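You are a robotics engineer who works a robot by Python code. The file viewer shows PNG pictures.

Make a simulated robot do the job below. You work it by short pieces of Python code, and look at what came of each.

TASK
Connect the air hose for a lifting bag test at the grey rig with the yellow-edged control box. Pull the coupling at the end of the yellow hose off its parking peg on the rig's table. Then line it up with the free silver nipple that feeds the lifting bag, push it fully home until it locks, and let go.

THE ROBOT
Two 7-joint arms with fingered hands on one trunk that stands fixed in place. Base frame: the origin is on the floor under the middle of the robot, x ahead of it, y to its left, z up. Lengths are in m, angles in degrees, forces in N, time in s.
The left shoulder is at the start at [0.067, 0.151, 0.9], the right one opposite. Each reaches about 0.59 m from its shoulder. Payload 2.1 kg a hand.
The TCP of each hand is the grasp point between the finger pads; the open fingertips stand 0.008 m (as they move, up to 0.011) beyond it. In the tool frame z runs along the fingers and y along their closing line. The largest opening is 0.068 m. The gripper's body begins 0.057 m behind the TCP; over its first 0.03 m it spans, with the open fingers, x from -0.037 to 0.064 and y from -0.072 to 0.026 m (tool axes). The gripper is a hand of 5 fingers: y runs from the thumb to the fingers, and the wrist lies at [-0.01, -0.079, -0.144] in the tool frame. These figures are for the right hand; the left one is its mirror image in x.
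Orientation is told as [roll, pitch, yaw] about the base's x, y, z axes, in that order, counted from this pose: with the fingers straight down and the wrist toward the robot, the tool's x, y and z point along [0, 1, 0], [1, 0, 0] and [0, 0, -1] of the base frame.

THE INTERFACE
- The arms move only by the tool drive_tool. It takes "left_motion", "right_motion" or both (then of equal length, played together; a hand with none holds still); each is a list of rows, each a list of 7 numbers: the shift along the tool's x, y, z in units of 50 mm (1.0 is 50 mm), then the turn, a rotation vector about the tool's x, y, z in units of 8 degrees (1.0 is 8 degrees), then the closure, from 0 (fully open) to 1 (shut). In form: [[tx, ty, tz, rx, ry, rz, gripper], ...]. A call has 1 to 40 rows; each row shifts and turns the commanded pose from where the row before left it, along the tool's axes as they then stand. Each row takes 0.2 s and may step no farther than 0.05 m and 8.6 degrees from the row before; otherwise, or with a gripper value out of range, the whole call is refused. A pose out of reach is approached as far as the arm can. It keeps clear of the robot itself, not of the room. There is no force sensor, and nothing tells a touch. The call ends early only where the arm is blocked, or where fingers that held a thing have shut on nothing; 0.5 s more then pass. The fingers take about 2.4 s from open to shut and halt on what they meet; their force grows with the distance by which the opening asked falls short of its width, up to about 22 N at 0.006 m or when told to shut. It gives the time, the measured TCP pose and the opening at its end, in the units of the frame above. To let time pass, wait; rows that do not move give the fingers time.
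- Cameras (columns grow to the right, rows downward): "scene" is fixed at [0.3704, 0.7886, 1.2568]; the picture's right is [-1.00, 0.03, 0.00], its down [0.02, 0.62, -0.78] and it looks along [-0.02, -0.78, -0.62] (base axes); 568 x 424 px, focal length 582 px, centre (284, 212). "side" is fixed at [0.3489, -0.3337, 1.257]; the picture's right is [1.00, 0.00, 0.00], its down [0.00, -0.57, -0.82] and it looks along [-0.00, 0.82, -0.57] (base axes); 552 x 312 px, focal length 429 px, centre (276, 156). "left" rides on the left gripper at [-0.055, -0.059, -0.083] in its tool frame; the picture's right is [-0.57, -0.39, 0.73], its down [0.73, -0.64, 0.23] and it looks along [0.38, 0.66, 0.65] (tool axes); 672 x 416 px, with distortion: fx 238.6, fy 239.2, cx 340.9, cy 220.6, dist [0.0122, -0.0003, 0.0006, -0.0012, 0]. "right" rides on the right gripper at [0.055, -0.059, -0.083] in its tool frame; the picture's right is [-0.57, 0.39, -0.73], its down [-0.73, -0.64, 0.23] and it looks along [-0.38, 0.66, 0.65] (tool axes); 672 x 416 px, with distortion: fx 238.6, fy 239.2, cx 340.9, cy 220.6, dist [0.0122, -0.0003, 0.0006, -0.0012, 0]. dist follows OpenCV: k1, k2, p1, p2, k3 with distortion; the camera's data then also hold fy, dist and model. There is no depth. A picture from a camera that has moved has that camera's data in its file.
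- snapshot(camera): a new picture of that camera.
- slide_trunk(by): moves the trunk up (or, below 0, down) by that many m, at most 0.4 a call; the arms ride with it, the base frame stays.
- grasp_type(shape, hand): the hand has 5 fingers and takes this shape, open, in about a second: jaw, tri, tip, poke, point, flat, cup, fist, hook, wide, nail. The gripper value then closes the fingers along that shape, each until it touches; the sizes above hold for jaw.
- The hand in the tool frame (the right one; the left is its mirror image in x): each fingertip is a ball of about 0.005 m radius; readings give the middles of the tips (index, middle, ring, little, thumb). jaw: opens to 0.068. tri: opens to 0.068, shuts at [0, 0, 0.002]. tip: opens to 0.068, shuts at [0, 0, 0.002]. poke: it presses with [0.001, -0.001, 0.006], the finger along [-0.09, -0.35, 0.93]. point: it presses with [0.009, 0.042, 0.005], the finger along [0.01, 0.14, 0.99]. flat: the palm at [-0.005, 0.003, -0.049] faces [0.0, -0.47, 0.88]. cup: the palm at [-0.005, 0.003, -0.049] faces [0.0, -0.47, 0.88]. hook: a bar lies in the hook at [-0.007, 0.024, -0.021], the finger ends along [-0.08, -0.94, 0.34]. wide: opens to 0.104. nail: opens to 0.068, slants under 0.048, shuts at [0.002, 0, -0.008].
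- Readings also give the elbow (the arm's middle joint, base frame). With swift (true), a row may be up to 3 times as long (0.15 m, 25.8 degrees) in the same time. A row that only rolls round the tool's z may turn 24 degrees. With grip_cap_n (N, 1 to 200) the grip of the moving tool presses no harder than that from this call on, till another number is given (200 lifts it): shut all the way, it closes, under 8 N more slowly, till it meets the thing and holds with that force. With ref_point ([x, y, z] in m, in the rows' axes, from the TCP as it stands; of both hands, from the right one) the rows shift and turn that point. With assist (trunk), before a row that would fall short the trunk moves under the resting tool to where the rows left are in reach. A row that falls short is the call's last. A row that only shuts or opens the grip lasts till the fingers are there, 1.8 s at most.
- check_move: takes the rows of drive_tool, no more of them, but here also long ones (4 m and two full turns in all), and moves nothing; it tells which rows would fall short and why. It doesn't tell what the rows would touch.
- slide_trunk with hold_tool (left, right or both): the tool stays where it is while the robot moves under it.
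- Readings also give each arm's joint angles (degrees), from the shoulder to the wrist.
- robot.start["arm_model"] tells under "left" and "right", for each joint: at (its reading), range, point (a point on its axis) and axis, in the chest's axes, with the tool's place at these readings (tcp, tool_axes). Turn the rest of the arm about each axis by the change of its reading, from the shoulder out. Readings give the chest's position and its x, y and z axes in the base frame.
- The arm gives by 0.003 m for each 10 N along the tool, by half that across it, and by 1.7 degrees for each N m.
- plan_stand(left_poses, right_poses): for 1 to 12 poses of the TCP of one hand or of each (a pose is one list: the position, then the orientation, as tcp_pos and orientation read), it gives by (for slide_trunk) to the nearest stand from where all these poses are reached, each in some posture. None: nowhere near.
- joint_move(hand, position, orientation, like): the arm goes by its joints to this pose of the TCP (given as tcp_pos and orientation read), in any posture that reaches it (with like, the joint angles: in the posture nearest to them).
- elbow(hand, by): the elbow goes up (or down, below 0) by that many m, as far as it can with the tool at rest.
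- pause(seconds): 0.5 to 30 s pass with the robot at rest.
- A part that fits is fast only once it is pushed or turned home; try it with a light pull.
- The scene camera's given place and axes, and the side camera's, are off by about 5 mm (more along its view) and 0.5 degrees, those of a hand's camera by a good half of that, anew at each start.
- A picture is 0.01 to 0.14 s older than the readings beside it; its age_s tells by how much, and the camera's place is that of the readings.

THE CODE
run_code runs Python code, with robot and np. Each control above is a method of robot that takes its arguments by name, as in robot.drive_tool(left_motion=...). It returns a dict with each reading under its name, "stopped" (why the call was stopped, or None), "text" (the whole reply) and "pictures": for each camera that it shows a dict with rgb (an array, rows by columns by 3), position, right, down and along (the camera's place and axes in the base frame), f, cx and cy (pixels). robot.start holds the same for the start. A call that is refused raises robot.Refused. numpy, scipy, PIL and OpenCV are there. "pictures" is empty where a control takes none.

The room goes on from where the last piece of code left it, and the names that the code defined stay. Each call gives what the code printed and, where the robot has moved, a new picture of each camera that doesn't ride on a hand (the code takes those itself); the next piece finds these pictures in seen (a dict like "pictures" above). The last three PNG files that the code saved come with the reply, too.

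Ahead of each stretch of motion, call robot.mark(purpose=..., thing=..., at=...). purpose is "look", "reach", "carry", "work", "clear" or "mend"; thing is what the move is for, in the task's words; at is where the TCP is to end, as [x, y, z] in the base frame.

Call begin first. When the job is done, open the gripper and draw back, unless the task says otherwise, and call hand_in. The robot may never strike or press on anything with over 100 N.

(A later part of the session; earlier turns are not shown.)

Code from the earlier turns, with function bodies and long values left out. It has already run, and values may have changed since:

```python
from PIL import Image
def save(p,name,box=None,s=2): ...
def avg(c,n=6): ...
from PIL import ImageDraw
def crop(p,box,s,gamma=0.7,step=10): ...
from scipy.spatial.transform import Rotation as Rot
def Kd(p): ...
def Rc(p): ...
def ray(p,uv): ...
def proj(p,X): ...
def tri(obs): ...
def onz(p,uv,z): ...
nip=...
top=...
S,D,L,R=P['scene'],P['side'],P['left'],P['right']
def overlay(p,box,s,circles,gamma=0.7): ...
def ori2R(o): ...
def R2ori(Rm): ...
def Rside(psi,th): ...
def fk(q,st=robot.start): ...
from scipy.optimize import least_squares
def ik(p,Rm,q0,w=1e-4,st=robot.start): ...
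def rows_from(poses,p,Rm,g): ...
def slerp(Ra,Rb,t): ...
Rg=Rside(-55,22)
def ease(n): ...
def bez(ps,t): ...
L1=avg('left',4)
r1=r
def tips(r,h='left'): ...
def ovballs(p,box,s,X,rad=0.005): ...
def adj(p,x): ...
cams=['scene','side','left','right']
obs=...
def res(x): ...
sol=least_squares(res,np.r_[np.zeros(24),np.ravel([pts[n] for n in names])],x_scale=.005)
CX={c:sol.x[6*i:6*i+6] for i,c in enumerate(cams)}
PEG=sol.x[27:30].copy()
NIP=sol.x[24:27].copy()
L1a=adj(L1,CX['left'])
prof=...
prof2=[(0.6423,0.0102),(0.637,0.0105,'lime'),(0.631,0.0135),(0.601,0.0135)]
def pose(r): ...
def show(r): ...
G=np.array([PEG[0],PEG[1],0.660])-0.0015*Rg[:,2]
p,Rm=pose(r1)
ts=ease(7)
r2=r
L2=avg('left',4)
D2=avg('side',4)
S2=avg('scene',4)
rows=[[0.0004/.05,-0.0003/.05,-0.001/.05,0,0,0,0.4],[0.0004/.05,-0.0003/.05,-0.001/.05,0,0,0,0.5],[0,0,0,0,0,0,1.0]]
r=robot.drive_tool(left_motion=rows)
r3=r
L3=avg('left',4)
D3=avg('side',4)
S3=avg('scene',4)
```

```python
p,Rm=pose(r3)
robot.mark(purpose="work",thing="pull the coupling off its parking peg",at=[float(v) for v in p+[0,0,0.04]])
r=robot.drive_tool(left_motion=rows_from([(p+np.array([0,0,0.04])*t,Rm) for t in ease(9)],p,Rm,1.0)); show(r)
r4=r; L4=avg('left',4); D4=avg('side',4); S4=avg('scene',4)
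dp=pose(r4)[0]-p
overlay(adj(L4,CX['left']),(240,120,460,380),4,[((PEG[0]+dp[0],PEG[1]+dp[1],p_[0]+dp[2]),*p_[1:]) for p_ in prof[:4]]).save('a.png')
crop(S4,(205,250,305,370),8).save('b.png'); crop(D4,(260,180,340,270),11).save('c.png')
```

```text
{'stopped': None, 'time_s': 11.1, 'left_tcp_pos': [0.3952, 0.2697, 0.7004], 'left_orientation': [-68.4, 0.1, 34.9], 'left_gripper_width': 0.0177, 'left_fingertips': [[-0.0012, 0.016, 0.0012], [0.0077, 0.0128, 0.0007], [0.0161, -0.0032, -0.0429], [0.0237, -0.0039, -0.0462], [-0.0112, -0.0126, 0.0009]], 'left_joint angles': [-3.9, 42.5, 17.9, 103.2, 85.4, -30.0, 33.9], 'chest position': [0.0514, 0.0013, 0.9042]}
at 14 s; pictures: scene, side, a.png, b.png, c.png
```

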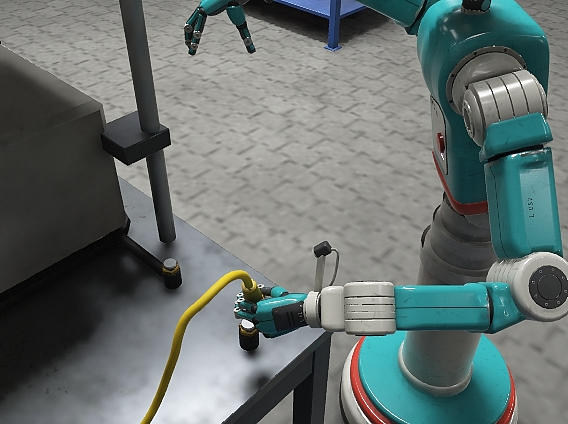

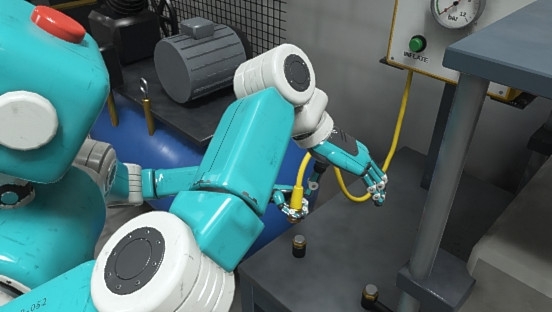

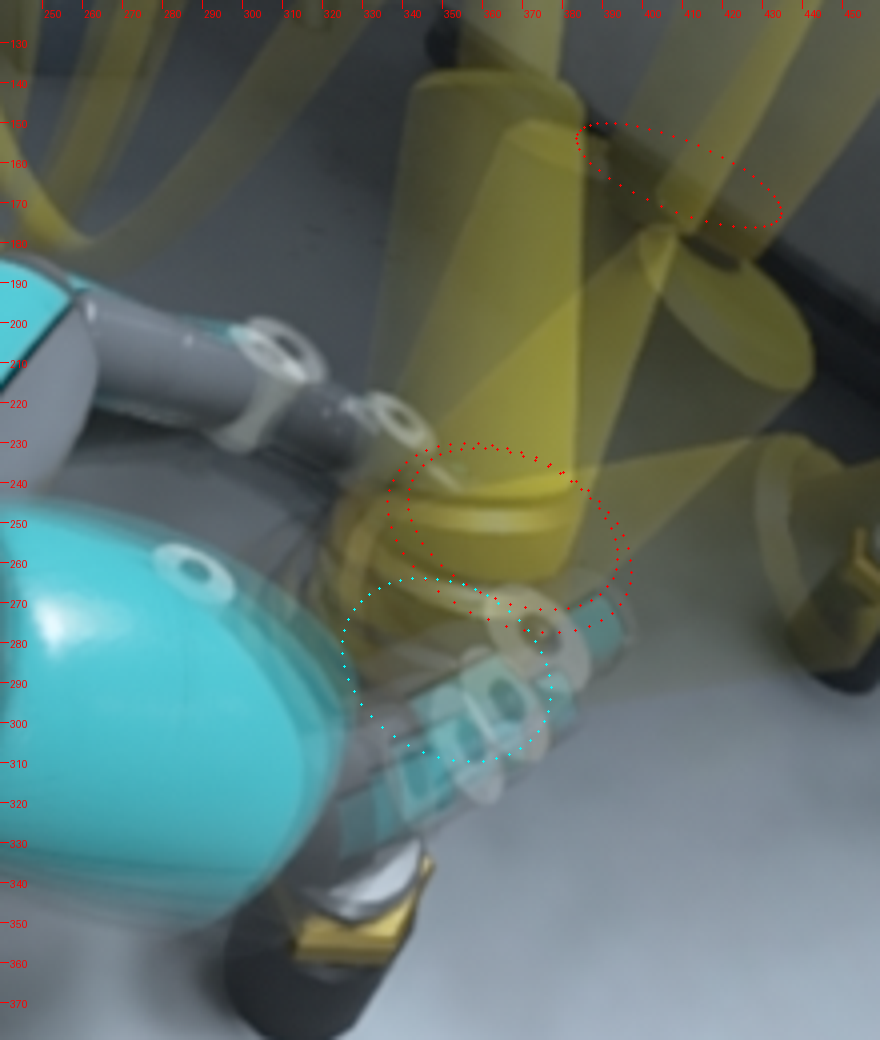

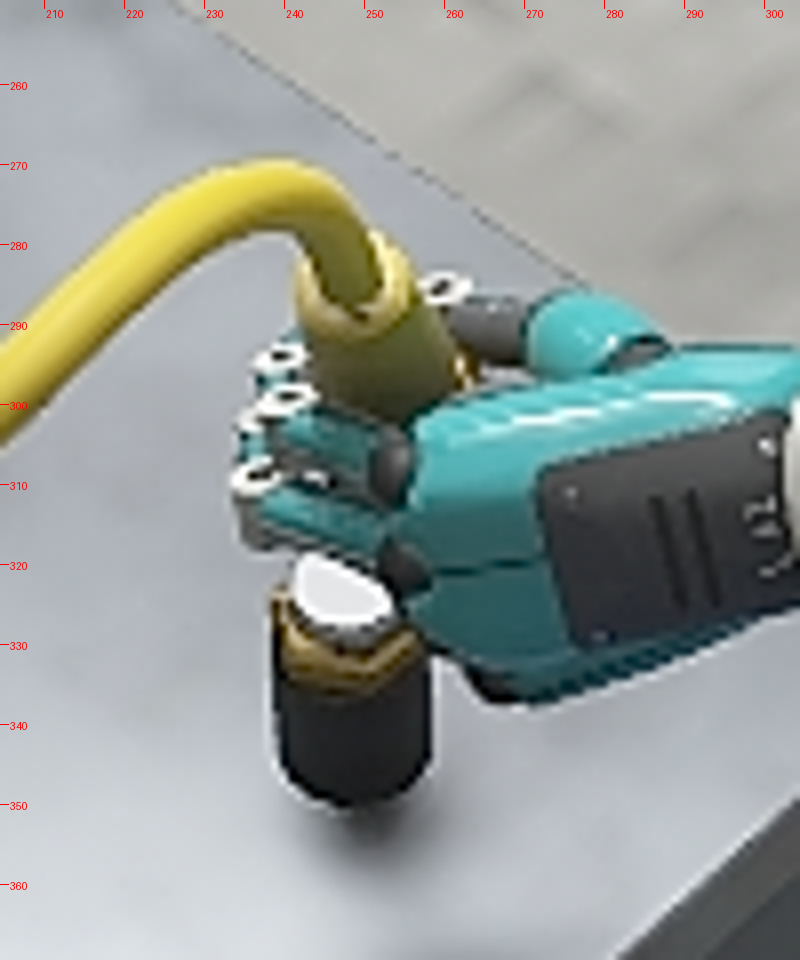

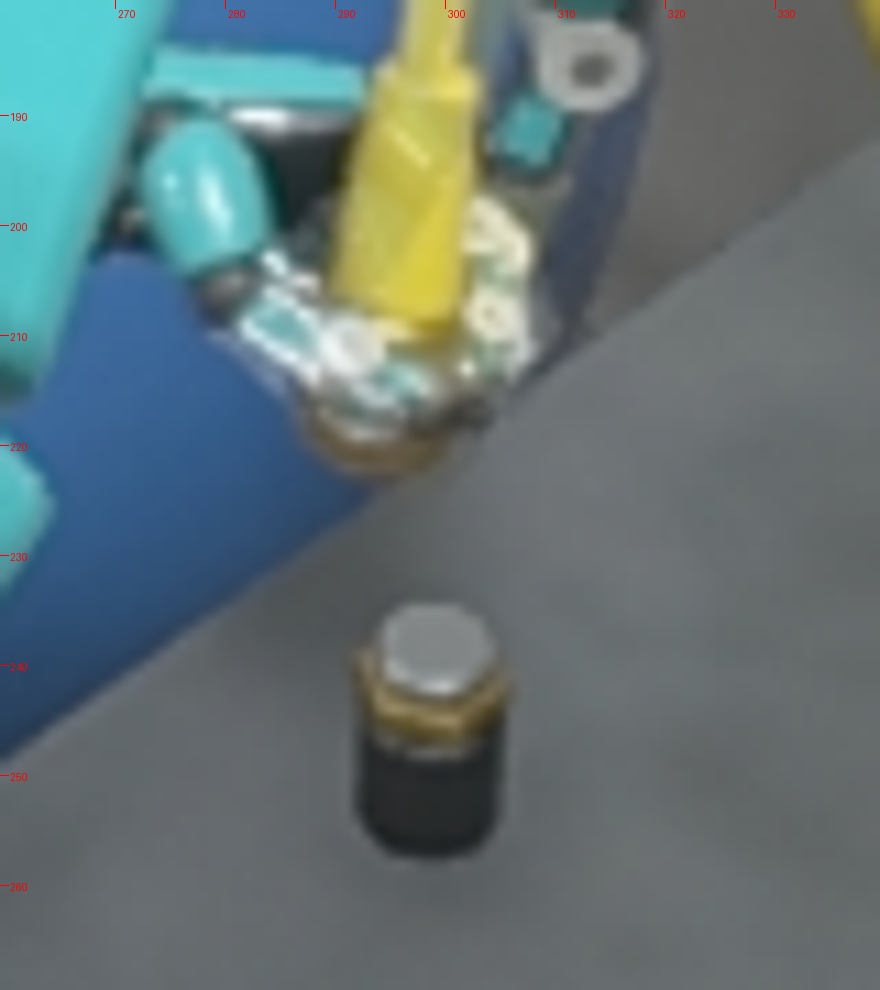

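```python
ims=[]
for i in range(4):
    r=robot.snapshot(camera='left'); ims.append(r['pictures']['left']); print(r.get('time_s'),r.get('left_fingertips'),r.get('left_gripper_width'))
def sheet(ims,box,s,name,cols=2):
    cs=[crop(p,box,s,step=20) for p in ims]; w,h=cs[0].size
    o=Image.new('RGB',(w*cols,h*((len(cs)+cols-1)//cols)))
    for i,c in enumerate(cs): o.paste(c,((i%cols)*w,(i//cols)*h))
    o.save(name)
sheet(ims,(220,80,500,380),2,'a.png')
print(r['text'])
```

```text
None None None
None None None
None None None
None None None
taken
at 14 s; pictures: a.png
```

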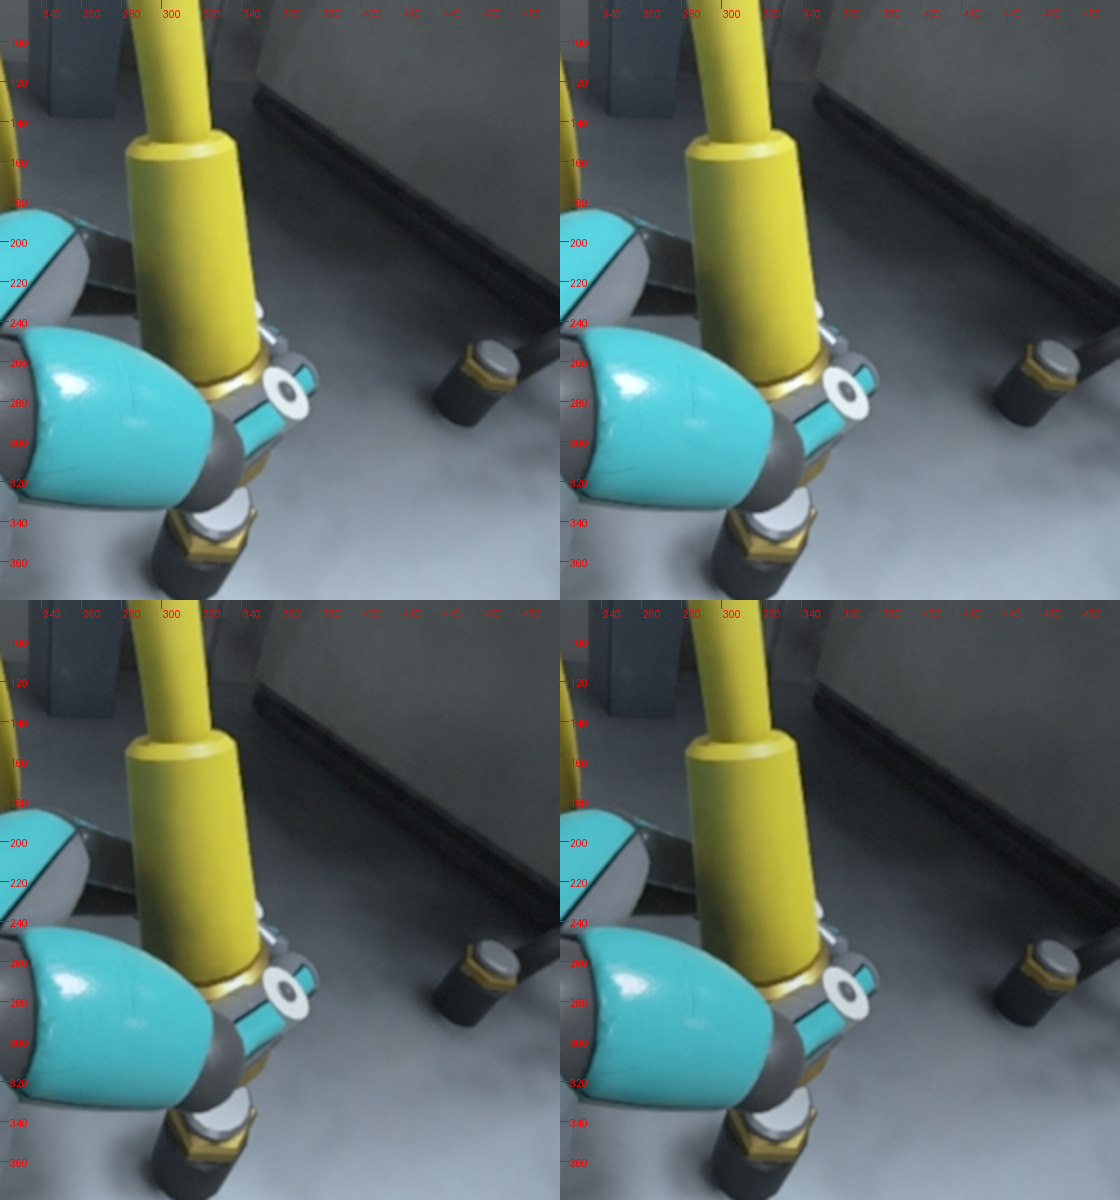

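```python
L5=avg('left',4); D5=avg('side',4); S5=avg('scene',4); R5=avg('right',4)
c=robot.check_move(left_motion=[[0,0,0,0,0,0,1.0]]); print(c['text'])
crop(L5,(240,110,400,390),4).save('a.png')
crop(S5,(215,255,295,355),10).save('b.png'); crop(D5,(265,170,325,260),11).save('c.png')
print({k:v for k,v in L5.items() if k!='rgb'})
```

```text
every row is in reach
left fingertips at the last pose, as now bent (base frame): [[0.399, 0.272, 0.705], [0.4, 0.276, 0.695], [0.366, 0.307, 0.702], [0.362, 0.31, 0.695], [0.392, 0.267, 0.706]]
{'position': array([0.3142, 0.2827, 0.7823]), 'right': array([ 0.1899, -0.9468,  0.2598]), 'down': array([-0.5577, -0.3218, -0.7651]), 'along': array([ 0.808 ,  0.0004, -0.5892]), 'f': 238.6, 'cx': 340.9, 'cy': 220.6, 'fy': 239.2, 'dist': array([ 0.0122, -0.0003,  0.0006, -0.0012,  0.    ]), 'model': 'radial', 'age_s': 0.106}
at 14 s; pictures: scene, side, a.png, b.png, c.png
```

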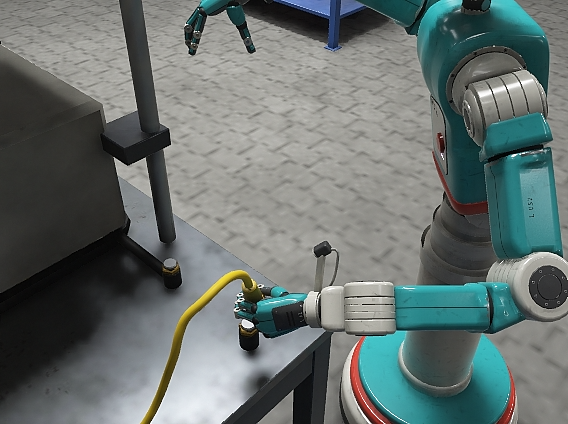

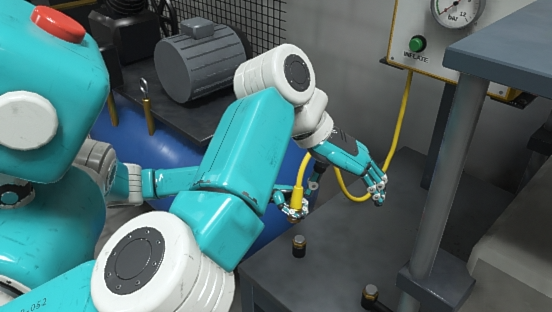

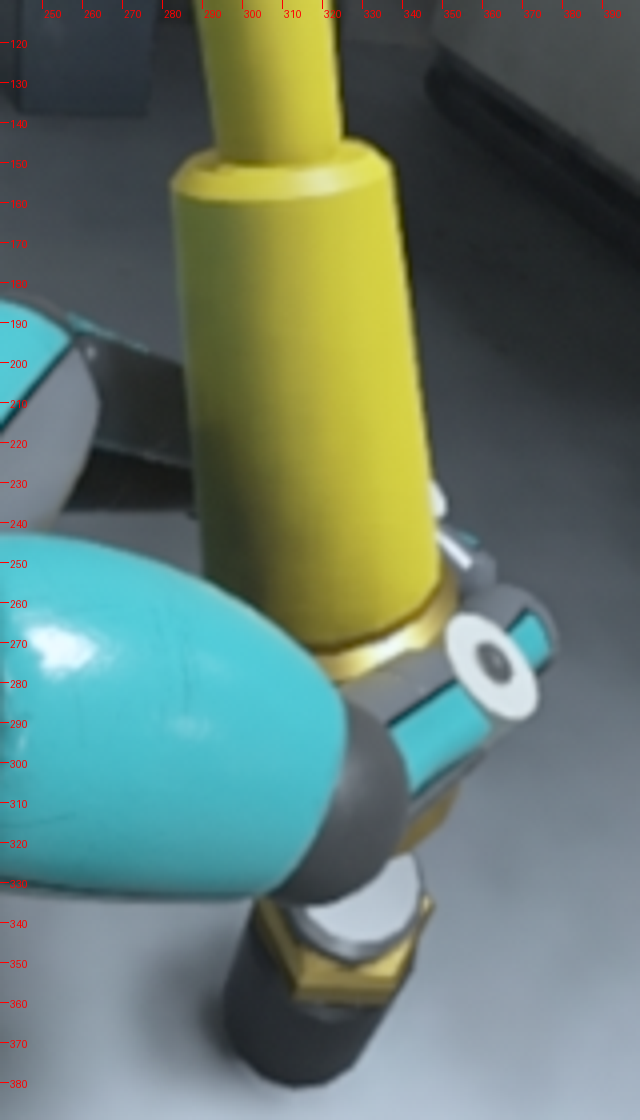

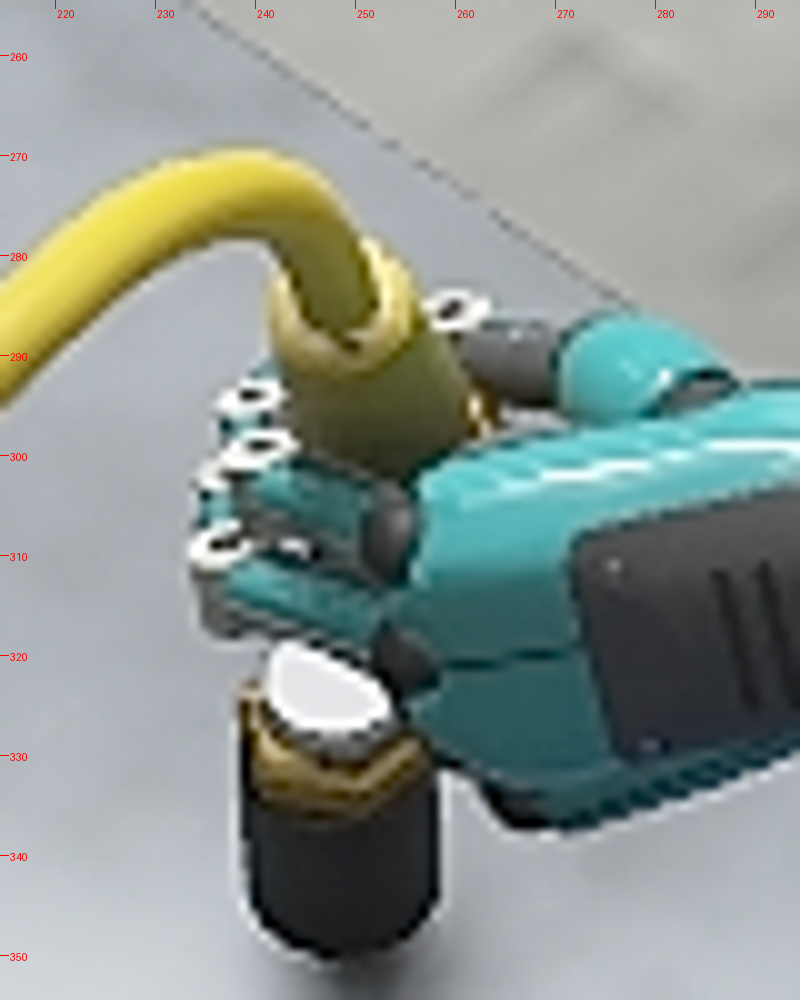

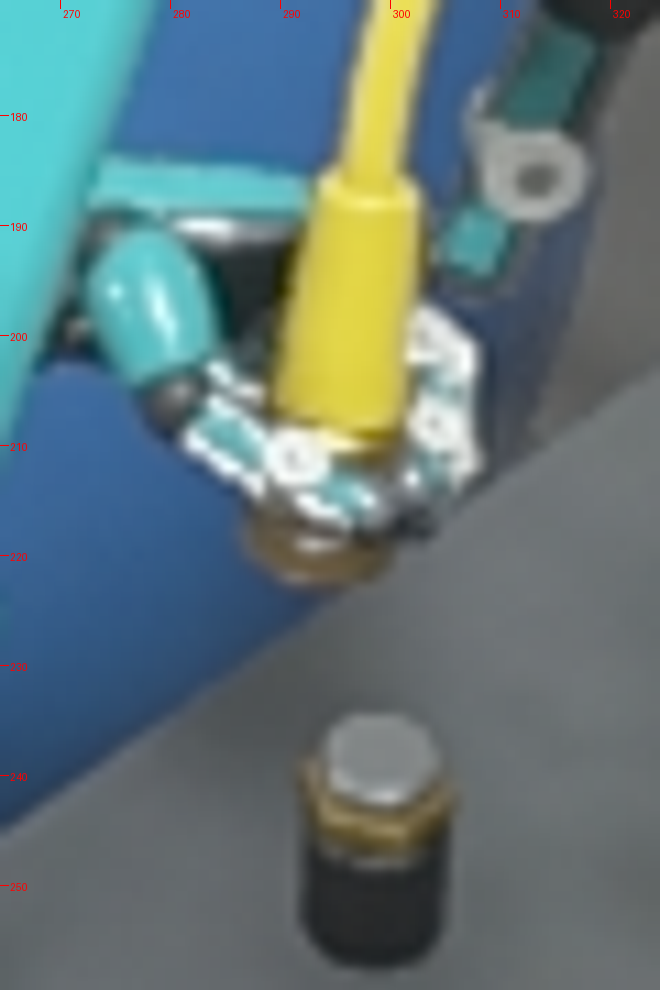

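```python
def axis_from(ab): 
    v=np.array([ab[0],ab[1],1.]); return v/np.linalg.norm(v)
def circ(C,a,r,n=60):
    u=np.cross(a,[1,0,0]);u/=np.linalg.norm(u);v=np.cross(a,u);t=np.linspace(0,2*np.pi,n,endpoint=False)
    return C+r*(np.outer(np.cos(t),u)+np.outer(np.sin(t),v))
def ovpts(p,box,s,sets,gamma=0.7):
    im=crop(p,box,s,gamma); d=ImageDraw.Draw(im)
    for X,col in sets:
        for u in proj(p,X):
            x,y=(u[0]-box[0]+.5)*s,(u[1]-box[1]+.5)*s; d.ellipse([x-1,y-1,x+1,y+1],fill=col)
    return im
# refine the bundle with the new views (each hand picture gets its own small pose error)
def px(box0,s,xy): return (box0[0]+xy[0]/s-.5,box0[1]+xy[1]/s-.5)
crop(L5,(425,235,490,300),14).save('a.png'); crop(L2,(445,205,520,280),12).save('b.png'); crop(L5,(285,310,360,390),12).save('c.png')
```

```text
at 14 s; pictures: a.png, b.png, c.png
```

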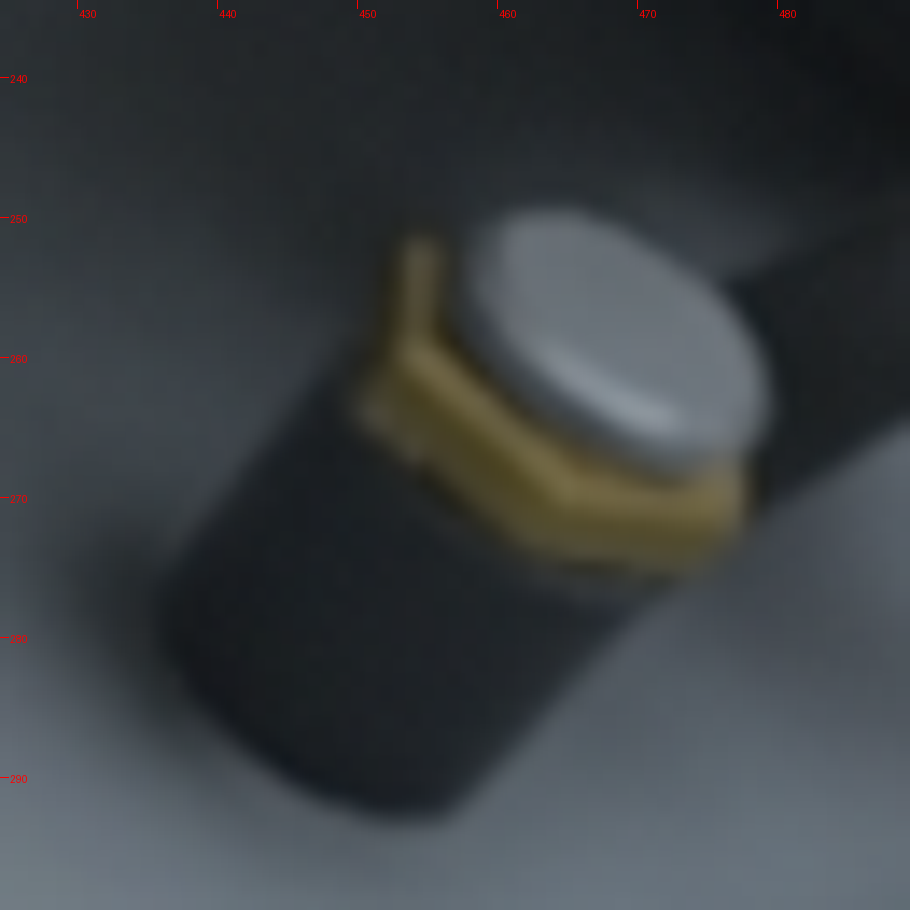

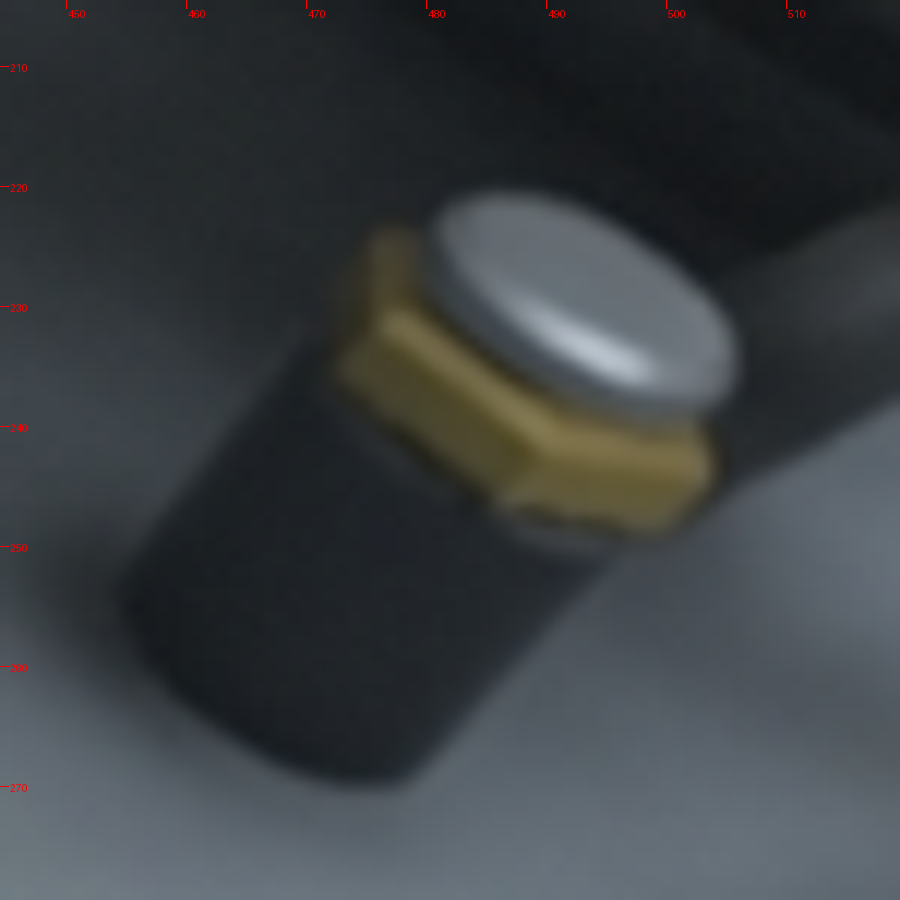

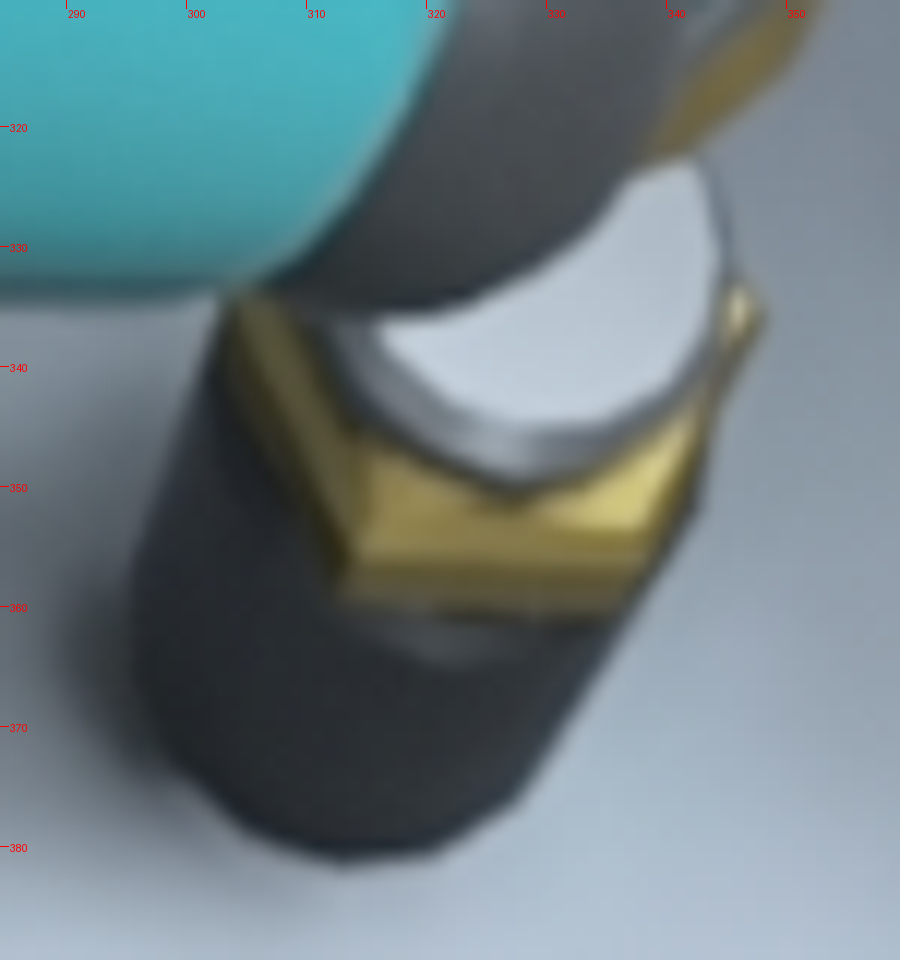

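```python
from scipy.ndimage import map_coordinates
def refine(p,uv,n,rng_=2.0):
    n=np.array(n,float);n/=np.linalg.norm(n); t=np.array([-n[1],n[0]])
    s=np.arange(-rng_-1,rng_+1.01,0.1); a=np.asarray(p['rgb'],float)
    pr=np.mean([[map_coordinates(a[...,c],[(uv[1]+k*t[1]+s*n[1]),(uv[0]+k*t[0]+s*n[0])],order=1) for c in range(3)] for k in (-1,0,1)],0)
    g=np.linalg.norm(pr[:,20:]-pr[:,:-20],axis=0); ss=s[10:-10]; w=np.clip(g-0.8*g.max(),0,None)
    return np.array(uv)+n*(w@ss/w.sum())
def poly(p,pts,rng_=1.5):
    pts=np.array(pts,float); tg=np.gradient(pts,axis=0)
    return [refine(p,u,(-t[1],t[0]),rng_) for u,t in zip(pts,tg)]
def PX(b,s,l): return [px(b,s,x) for x in l]
def r_circle(p,uvs,C,a,r):
    c=proj(p,circ(C,a,r,90)); d=np.roll(c,-1,0)-c; out=[]
    for u in uvs:
        i=np.argmin(np.linalg.norm(c+d/2-u,axis=1)); e=u-c[i]; out.append((d[i,0]*e[1]-d[i,1]*e[0])/np.linalg.norm(d[i]))
    return out
def r_cone(p,uvs,C,a,h0,r0,h1,r1):
    out=[]
    for u in uvs:
        o,v=ray(p,u); t0=(C+a*(h0+h1)/2-o)@v; t=t0+np.linspace(-.05,.05,401); X=o+np.outer(t,v)-C; h=X@a
        d=np.linalg.norm(X-np.outer(h,a),axis=1)-(r0+(r1-r0)*(h-h0)/(h1-h0)); i=np.clip(np.argmin(d),1,399)
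        A=(d[i-1]+d[i+1])/2-d[i];B=(d[i+1]-d[i-1])/2; out.append((d[i]-B*B/(4*A+1e-12))/t0*p['f'])
    return out
F={}
b=(260,120)
F['L2']=dict(cone=poly(L2,PX(b,5,[(567,203),(505,335),(450,453)]))+poly(L2,PX(b,5,[(838,307),(775,440),(700,605),(665,683)])),
  ring=poly(L2,PX(b,5,[(600,225),(650,263),(720,290),(790,300),(830,296)])),
  bb=PX(b,5,[(388,660),(420,708),(480,745),(550,760),(610,750)]),
  rib=PX(b,5,[(345,897),(400,922),(470,937),(530,935)]))
b=(350,180)
F['L1']=dict(cone=poly(L1,PX(b,6,[(530,160),(450,277),(350,420)]))+poly(L1,PX(b,6,[(755,275),(660,420),(560,575)])),
  ring=poly(L1,PX(b,6,[(565,185),(610,222),(670,251),(730,264)])),
  bb=PX(b,6,[(322,497),(355,548),(410,590),(480,612),(520,610)]),
  rib=PX(b,6,[(232,650),(280,712),(340,750),(400,765)]),
  mouth=PX(b,6,[(215,693),(250,738),(300,773),(355,792)]))
b=(240,110)
F['L5']=dict(cone=poly(L5,PX(b,4,[(173,210),(180,300),(190,420),(200,550)]))+poly(L5,PX(b,4,[(395,195),(407,300),(420,400),(428,465)])),
  ring=poly(L5,PX(b,4,[(195,198),(240,201),(300,198),(350,190),(378,180)])),
  bb=PX(b,4,[(322,651),(360,640),(400,621),(428,598)]),
  mouth=PX((285,310),12,[(690,160),(750,108),(800,55)]))
def ovuv(p,box,s,Fs):
    im=crop(p,box,s); d=ImageDraw.Draw(im)
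    for k,l in Fs.items():
        for u in l:
            x,y=(u[0]-box[0]+.5)*s,(u[1]-box[1]+.5)*s; d.ellipse([x-2,y-2,x+2,y+2],fill='red')
    return im
def r_coup(p,Fs,C,a,m):
    hb,rb,ht,rt,hr,rr,rm=m; out=[]
    if 'cone' in Fs: out+=r_cone(p,Fs['cone'],C,a,hb,rb,ht,rt)
    if 'ring' in Fs: out+=r_circle(p,Fs['ring'],C+a*ht,a,rt)
    if 'bb' in Fs: out+=r_circle(p,Fs['bb'],C+a*hb,a,rb)
    if 'rib' in Fs: out+=r_circle(p,Fs['rib'],C+a*hr,a,rr)
    if 'mouth' in Fs: out+=r_circle(p,Fs['mouth'],C,a,rm)
    if 'top' in Fs: out+=list(proj(p,C+a*(ht+0.0005))[0]-Fs['top'][0])
    return out
F['S']=dict(top=[top[0][1]]);F['D']=dict(top=[top[1][1]]);F['L']=dict(top=[top[2][1]])
F['S5']=dict(top=[px((215,255),10,(342,306))])
F['D5']=dict(top=[px((265,170),11,(366,187))],mouth=PX((265,170),11,[(250,548),(275,575),(315,587),(360,581),(388,560)]))
views={'S':('scene',S),'D':('side',D),'L':('left',L),'L1':('left',L1),'L2':('left',L2),'L5':('left',L5),'S5':('scene',S5),'D5':('side',D5),'R':('right',R)}
hv=['L','L1','L2','L5']
nipobs={'S':nip[0][1],'D':nip[1][1],'L':nip[2][1],'R':nip[3][1],'L1':px((465,220),14,(600,275)),'L2':px((445,205),12,(586,294)),'L5':px((425,235),14,(625,327))}
pegobs={'D5':px((265,170),11,(380,755)),'S5':px((215,255),10,(332,686)),'L5':px((285,310),12,(545,266))}
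def unpack(x):
    cx={c:x[6*i:6*i+6] for i,c in enumerate(cams)}; V={}
    for k,(c,p) in views.items():
        V[k]=adj(p,cx[c]+(x[24+6*hv.index(k):30+6*hv.index(k)] if k in hv else 0))
    y=x[24+6*len(hv):]; return cx,V,y[:3],y[3:6],y[6:13],y[13:16],axis_from(y[16:18])
def res2(x):
    cx,V,N,C0,m,C5,a5=unpack(x); out=[]
    for i,c in enumerate(cams): out+=list(cx[c]/((1 if i<2 else .6)*np.array([.004,.004,.007,.006,.006,.006])))
    out+=list(x[24:24+6*len(hv)]/np.tile([.0005]*3+[.002]*3,len(hv)))
    for c,p,X,uv,s in obs:
        if not isinstance(X,str): out+=list((proj(adj(p,cx[c]),X)[0]-uv)/s/1.3)
    for k,uv in nipobs.items(): out+=list((proj(V[k],N)[0]-uv)/.5)
    for k,uv in pegobs.items(): out+=list((proj(V[k],np.r_[C0[:2],N[2]])[0]-uv)/(1 if k=='L5' else .5))
    for k,Fs in F.items():
        out+=list(np.array(r_coup(V[k],Fs,*((C5,a5) if k.endswith('5') else (C0,np.array([0,0,1.]))),m))/.5)
    return np.array(out)
x0=np.r_[sol.x[:24],np.zeros(6*len(hv)),NIP,PEG[:2],0.645,0.027,0.012,0.068,0.009,0.007,0.014,0.0132,0.384,0.275,0.683,0.1,0.45]
sol2=least_squares(res2,x0,x_scale=.003,loss='soft_l1')
CX2,V,NIP2,C0,M,C5,a5=unpack(sol2.x)
print(CX2,'\nNIP',NIP2,'C0',C0,'M',M,'C5',C5,a5,np.degrees(np.arccos(a5[2]))); print(sol2.fun.round(1))
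def model(C,a,m=None):
    hb,rb,ht,rt,hr,rr,rm=M
    return [(circ(C+a*hb,a,rb),'red'),(circ(C+a*ht,a,rt),'red'),(circ(C,a,rm),'cyan')]
ovpts(V['L5'],(240,110,400,390),4,model(C5,a5)).save('a.png');ovpts(V['D5'],(265,170,325,260),11,model(C5,a5)).save('b.png');ovpts(V['L1'],(350,180,500,350),6,model(C0,np.array([0,0,1.]))).save('c.png')
```

```text
{'scene': array([ 0.0018,  0.0024,  0.0009, -0.003 ,  0.0056, -0.0068]), 'side': array([ 0.001 ,  0.0015, -0.0013,  0.0044, -0.0011, -0.0018]), 'left': array([-0.0003,  0.0013,  0.0052,  0.0001,  0.0054,  0.0003]), 'right': array([-0.0003, -0.0002, -0.0007,  0.0001, -0.0003,  0.0001])} 
NIP [0.5156 0.1474 0.6421] C0 [0.3954 0.2679 0.6451] M [0.0285 0.0119 0.0675 0.009  0.0083 0.0146 0.0127] C5 [0.3835 0.2765 0.6835] [0.113  0.3355 0.9352] 20.736754778774458
[ 0.4  0.6  0.1 -0.5  0.9 -1.1  0.2  0.4 -0.2  0.7 -0.2 -0.3 -0.1  0.5  1.2  0.   1.5  0.1 -0.1 -0.1 -0.2  0.  -0.1  0.   0.3 -0.1 -0.2  0.2  0.7
  0.1 -0.8  0.  -0.1 -0.2 -0.2  0.1  2.2  0.1  0.8 -0.2  0.6 -0.4 -0.3 -0.2 -0.2  0.3 -0.3  0.2  0.1  0.   0.  -0.3  0.1  0.5  0.3  0.5  0.   0.7
 -0.2 -0.2  0.1  0.4 -1.   0.1 -0.3  0.7 -0.1  0.3 -0.   0.6  0.5 -0.2  0.3  0.  -0.  -0.   0.2  0.1 -0.   0.  -0.   0.  -0.   0.3  0.4 -0.4 -1.2
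 -0.9 -0.5  0.2  0.6  0.2  0.4  0.6  0.7 -0.2 -0.   0.  -0.3  0.5  0.6  1.5  0.3 -1.2 -1.8  3.9 -0.1 -1.8  0.1 -0.2  0.  -1.9  0.2  0.3  0.3 -0.1
  0.1  0.2 -0.4  0.8  0.7  0.4 -0.4 -0.3 -0.1  0.1 -0.   0.   0.7 -0.6 -1.2 -0.2 -0.  -2.7  0.5 -0.3 -0.2  0.3 -0.2 -0.2 -0.   0.2  0.   0.1 -0.1
  1.9 -0.3 -1.5 -1.4  0.4 -0.3  0.6  0.2 -0.6 -0.9 -0.4  0.2 -0.2 -0.6  0.6 -0.6  0.6  0.9 -0.2 -0.1  0.2  0.4]
at 14 s; pictures: a.png, b.png, c.png
```

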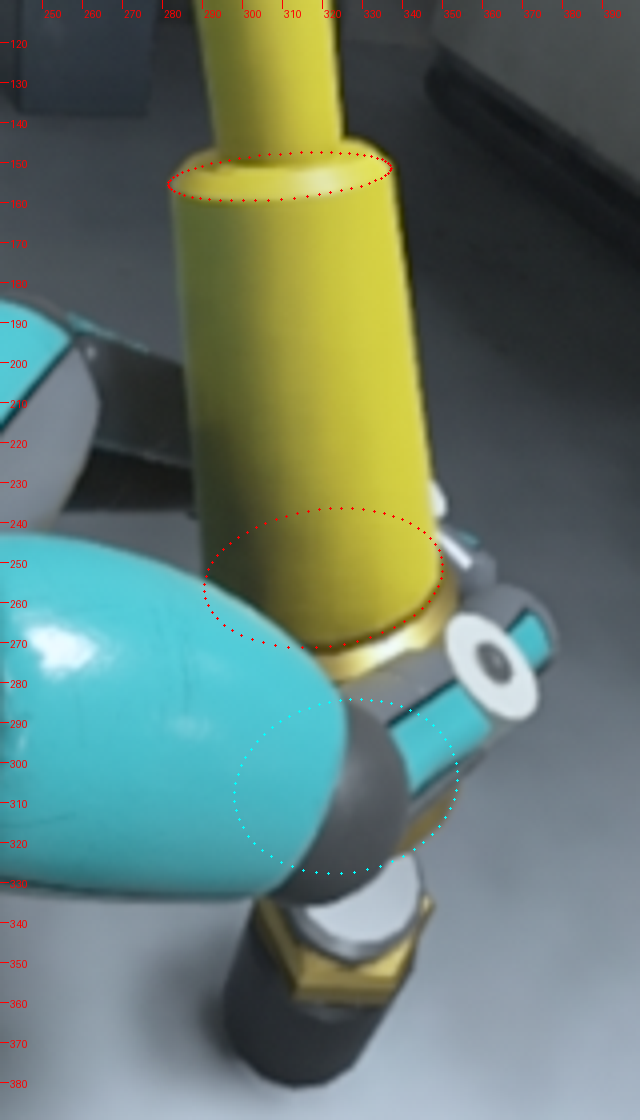

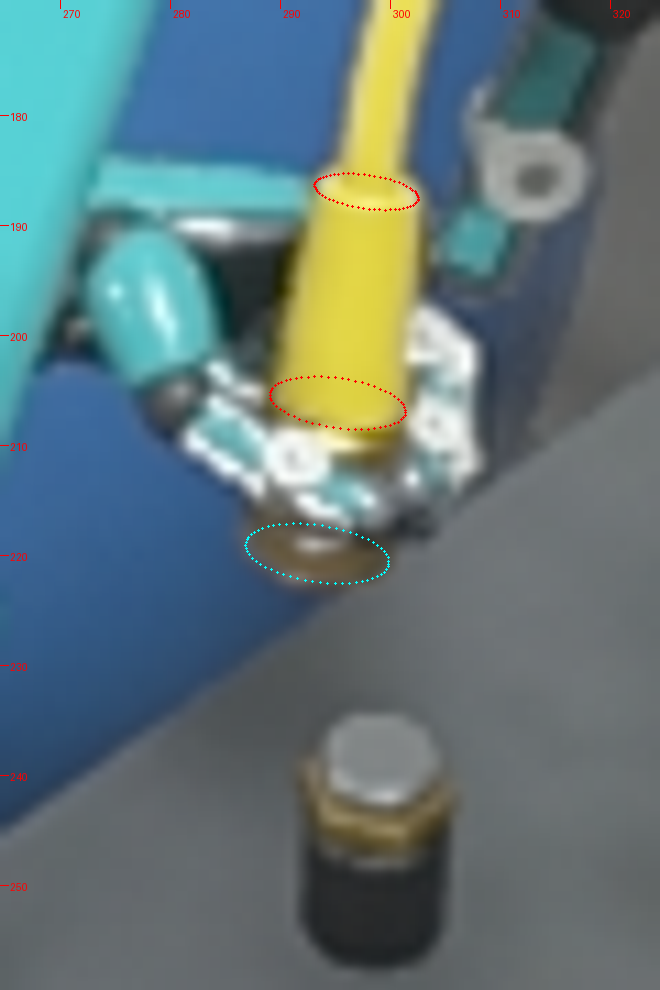

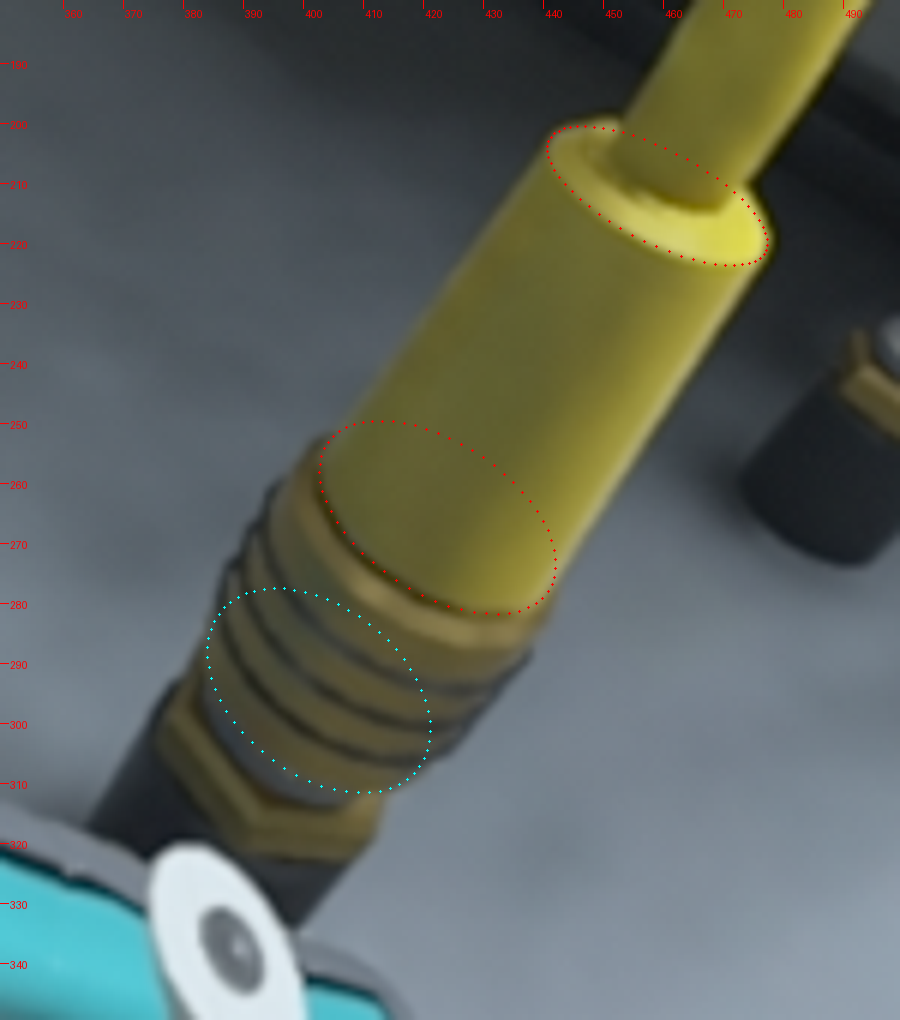

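```python
def minrot(a,b=np.array([0,0,1.])):
    v=np.cross(a,b); s=np.linalg.norm(v); return Rot.from_rotvec(v/s*np.arctan2(s,a@b)).as_matrix()
p,Rm=pose(r4)
mt=Rm.T@(C5-p); at_=Rm.T@a5; print(mt,at_)
Rn=minrot(a5)@Rm
HOME=np.r_[NIP2[:2],C0[2]]
goal=HOME+[0,0,0.016]
cs=[C5,C5+(goal-C5)*[.3,.3,0]+[0,0,0.005],goal-(goal-C5)*[.1,.1,0]+[0,0,0.025],goal]
poses=[]
for t in ease(14):
    Rt=slerp(Rm,Rn,t); poses.append((bez(cs,t)-Rt@mt,Rt))
rows=rows_from(poses,p,Rm,1.0)
c=robot.check_move(left_motion=rows_from(poses+[(poses[-1][0]-[0,0,.03],Rn)],p,Rm,1.0)); print(c['text'],poses[-1][0],R2ori(Rn))
if c['text'].startswith('every row'):
    robot.mark(purpose="carry",thing="coupling to the free silver nipple",at=[float(v) for v in poses[-1][0]])
    r=robot.drive_tool(left_motion=rows); show(r); r6=r
    ims=[robot.snapshot(camera='left')['pictures']['left'] for i in range(4)]
    sheet(ims,(220,80,500,380),2,'a.png')
```

```text
[ 0.0203 -0.0057 -0.0052] [-0.7925  0.2831 -0.5402]
every row is in reach
left fingertips at the last pose, as now bent (base frame): [[0.529, 0.136, 0.651], [0.531, 0.143, 0.644], [0.496, 0.171, 0.657], [0.492, 0.176, 0.651], [0.522, 0.131, 0.649]] [0.5255 0.1351 0.676 ] [-55.7205 -16.4429  33.0715]
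{'stopped': None, 'time_s': 16.6, 'left_tcp_pos': [0.5252, 0.1376, 0.6769], 'left_orientation': [-55.5, -16.5, 32.8], 'left_gripper_width': 0.0118, 'left_fingertips': [[-0.0051, 0.0039, -0.0004], [0.0054, 0.0081, 0.0009], [0.0161, -0.002, -0.0439], [0.0237, -0.0039, -0.0462], [-0.0025, -0.0046, -0.0002]], 'left_joint angles': [34.4, 14.4, -8.8, 80.3, 26.0, -25.9, 45.5], 'chest position': [0.0524, 0.0016, 0.9052]}
at 17 s; pictures: scene, side, a.png
```

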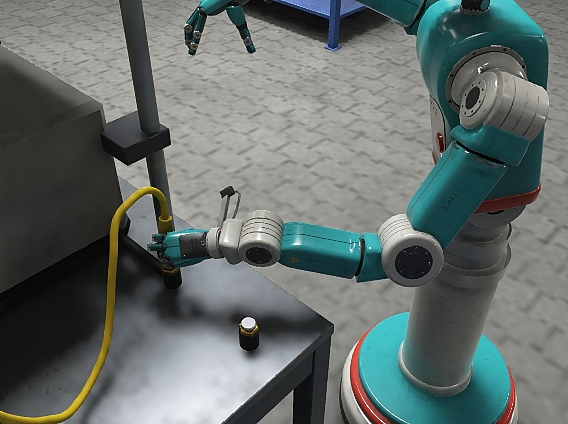

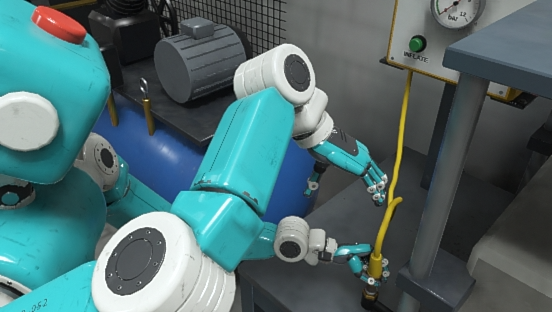

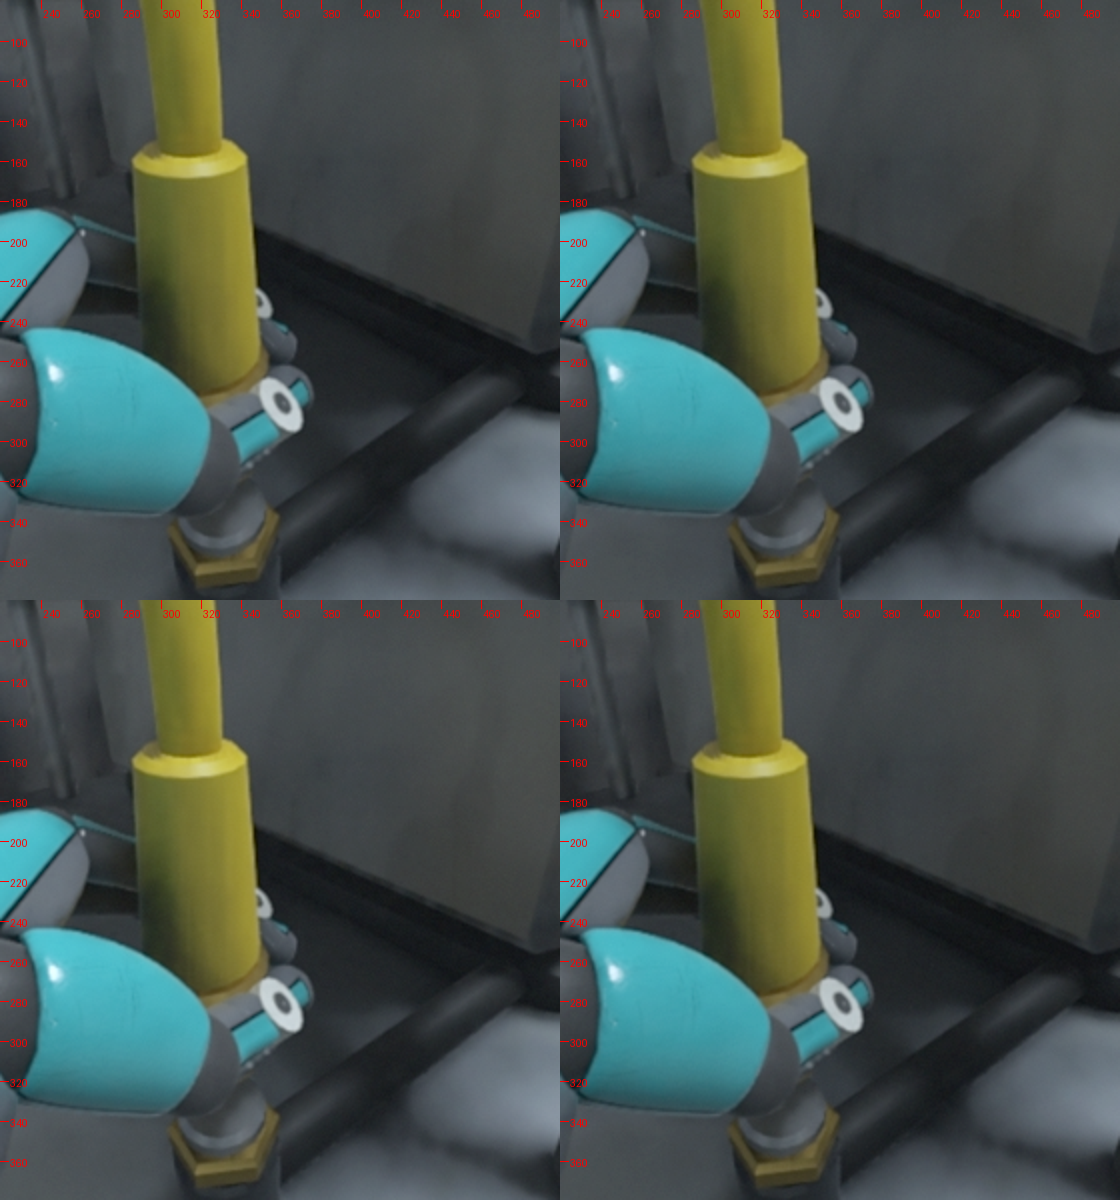

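```python
L6=avg('left',4); D6=avg('side',4); S6=avg('scene',4); R6=avg('right',4)
crop(L6,(250,130,390,400),4.5).save('a.png')
def hcat(ims,name):
    o=Image.new('RGB',(sum(i.width for i in ims),max(i.height for i in ims)));x=0
    for i in ims: o.paste(i,(x,0));x+=i.width
    o.save(name)
hcat([crop(S6,(140,200,200,300),10),crop(D6,(345,235,400,312),13)],'b.png')
crop(R6,(125,150,215,230),12).save('c.png')
```

```text
at 17 s; pictures: a.png, b.png, c.png
```

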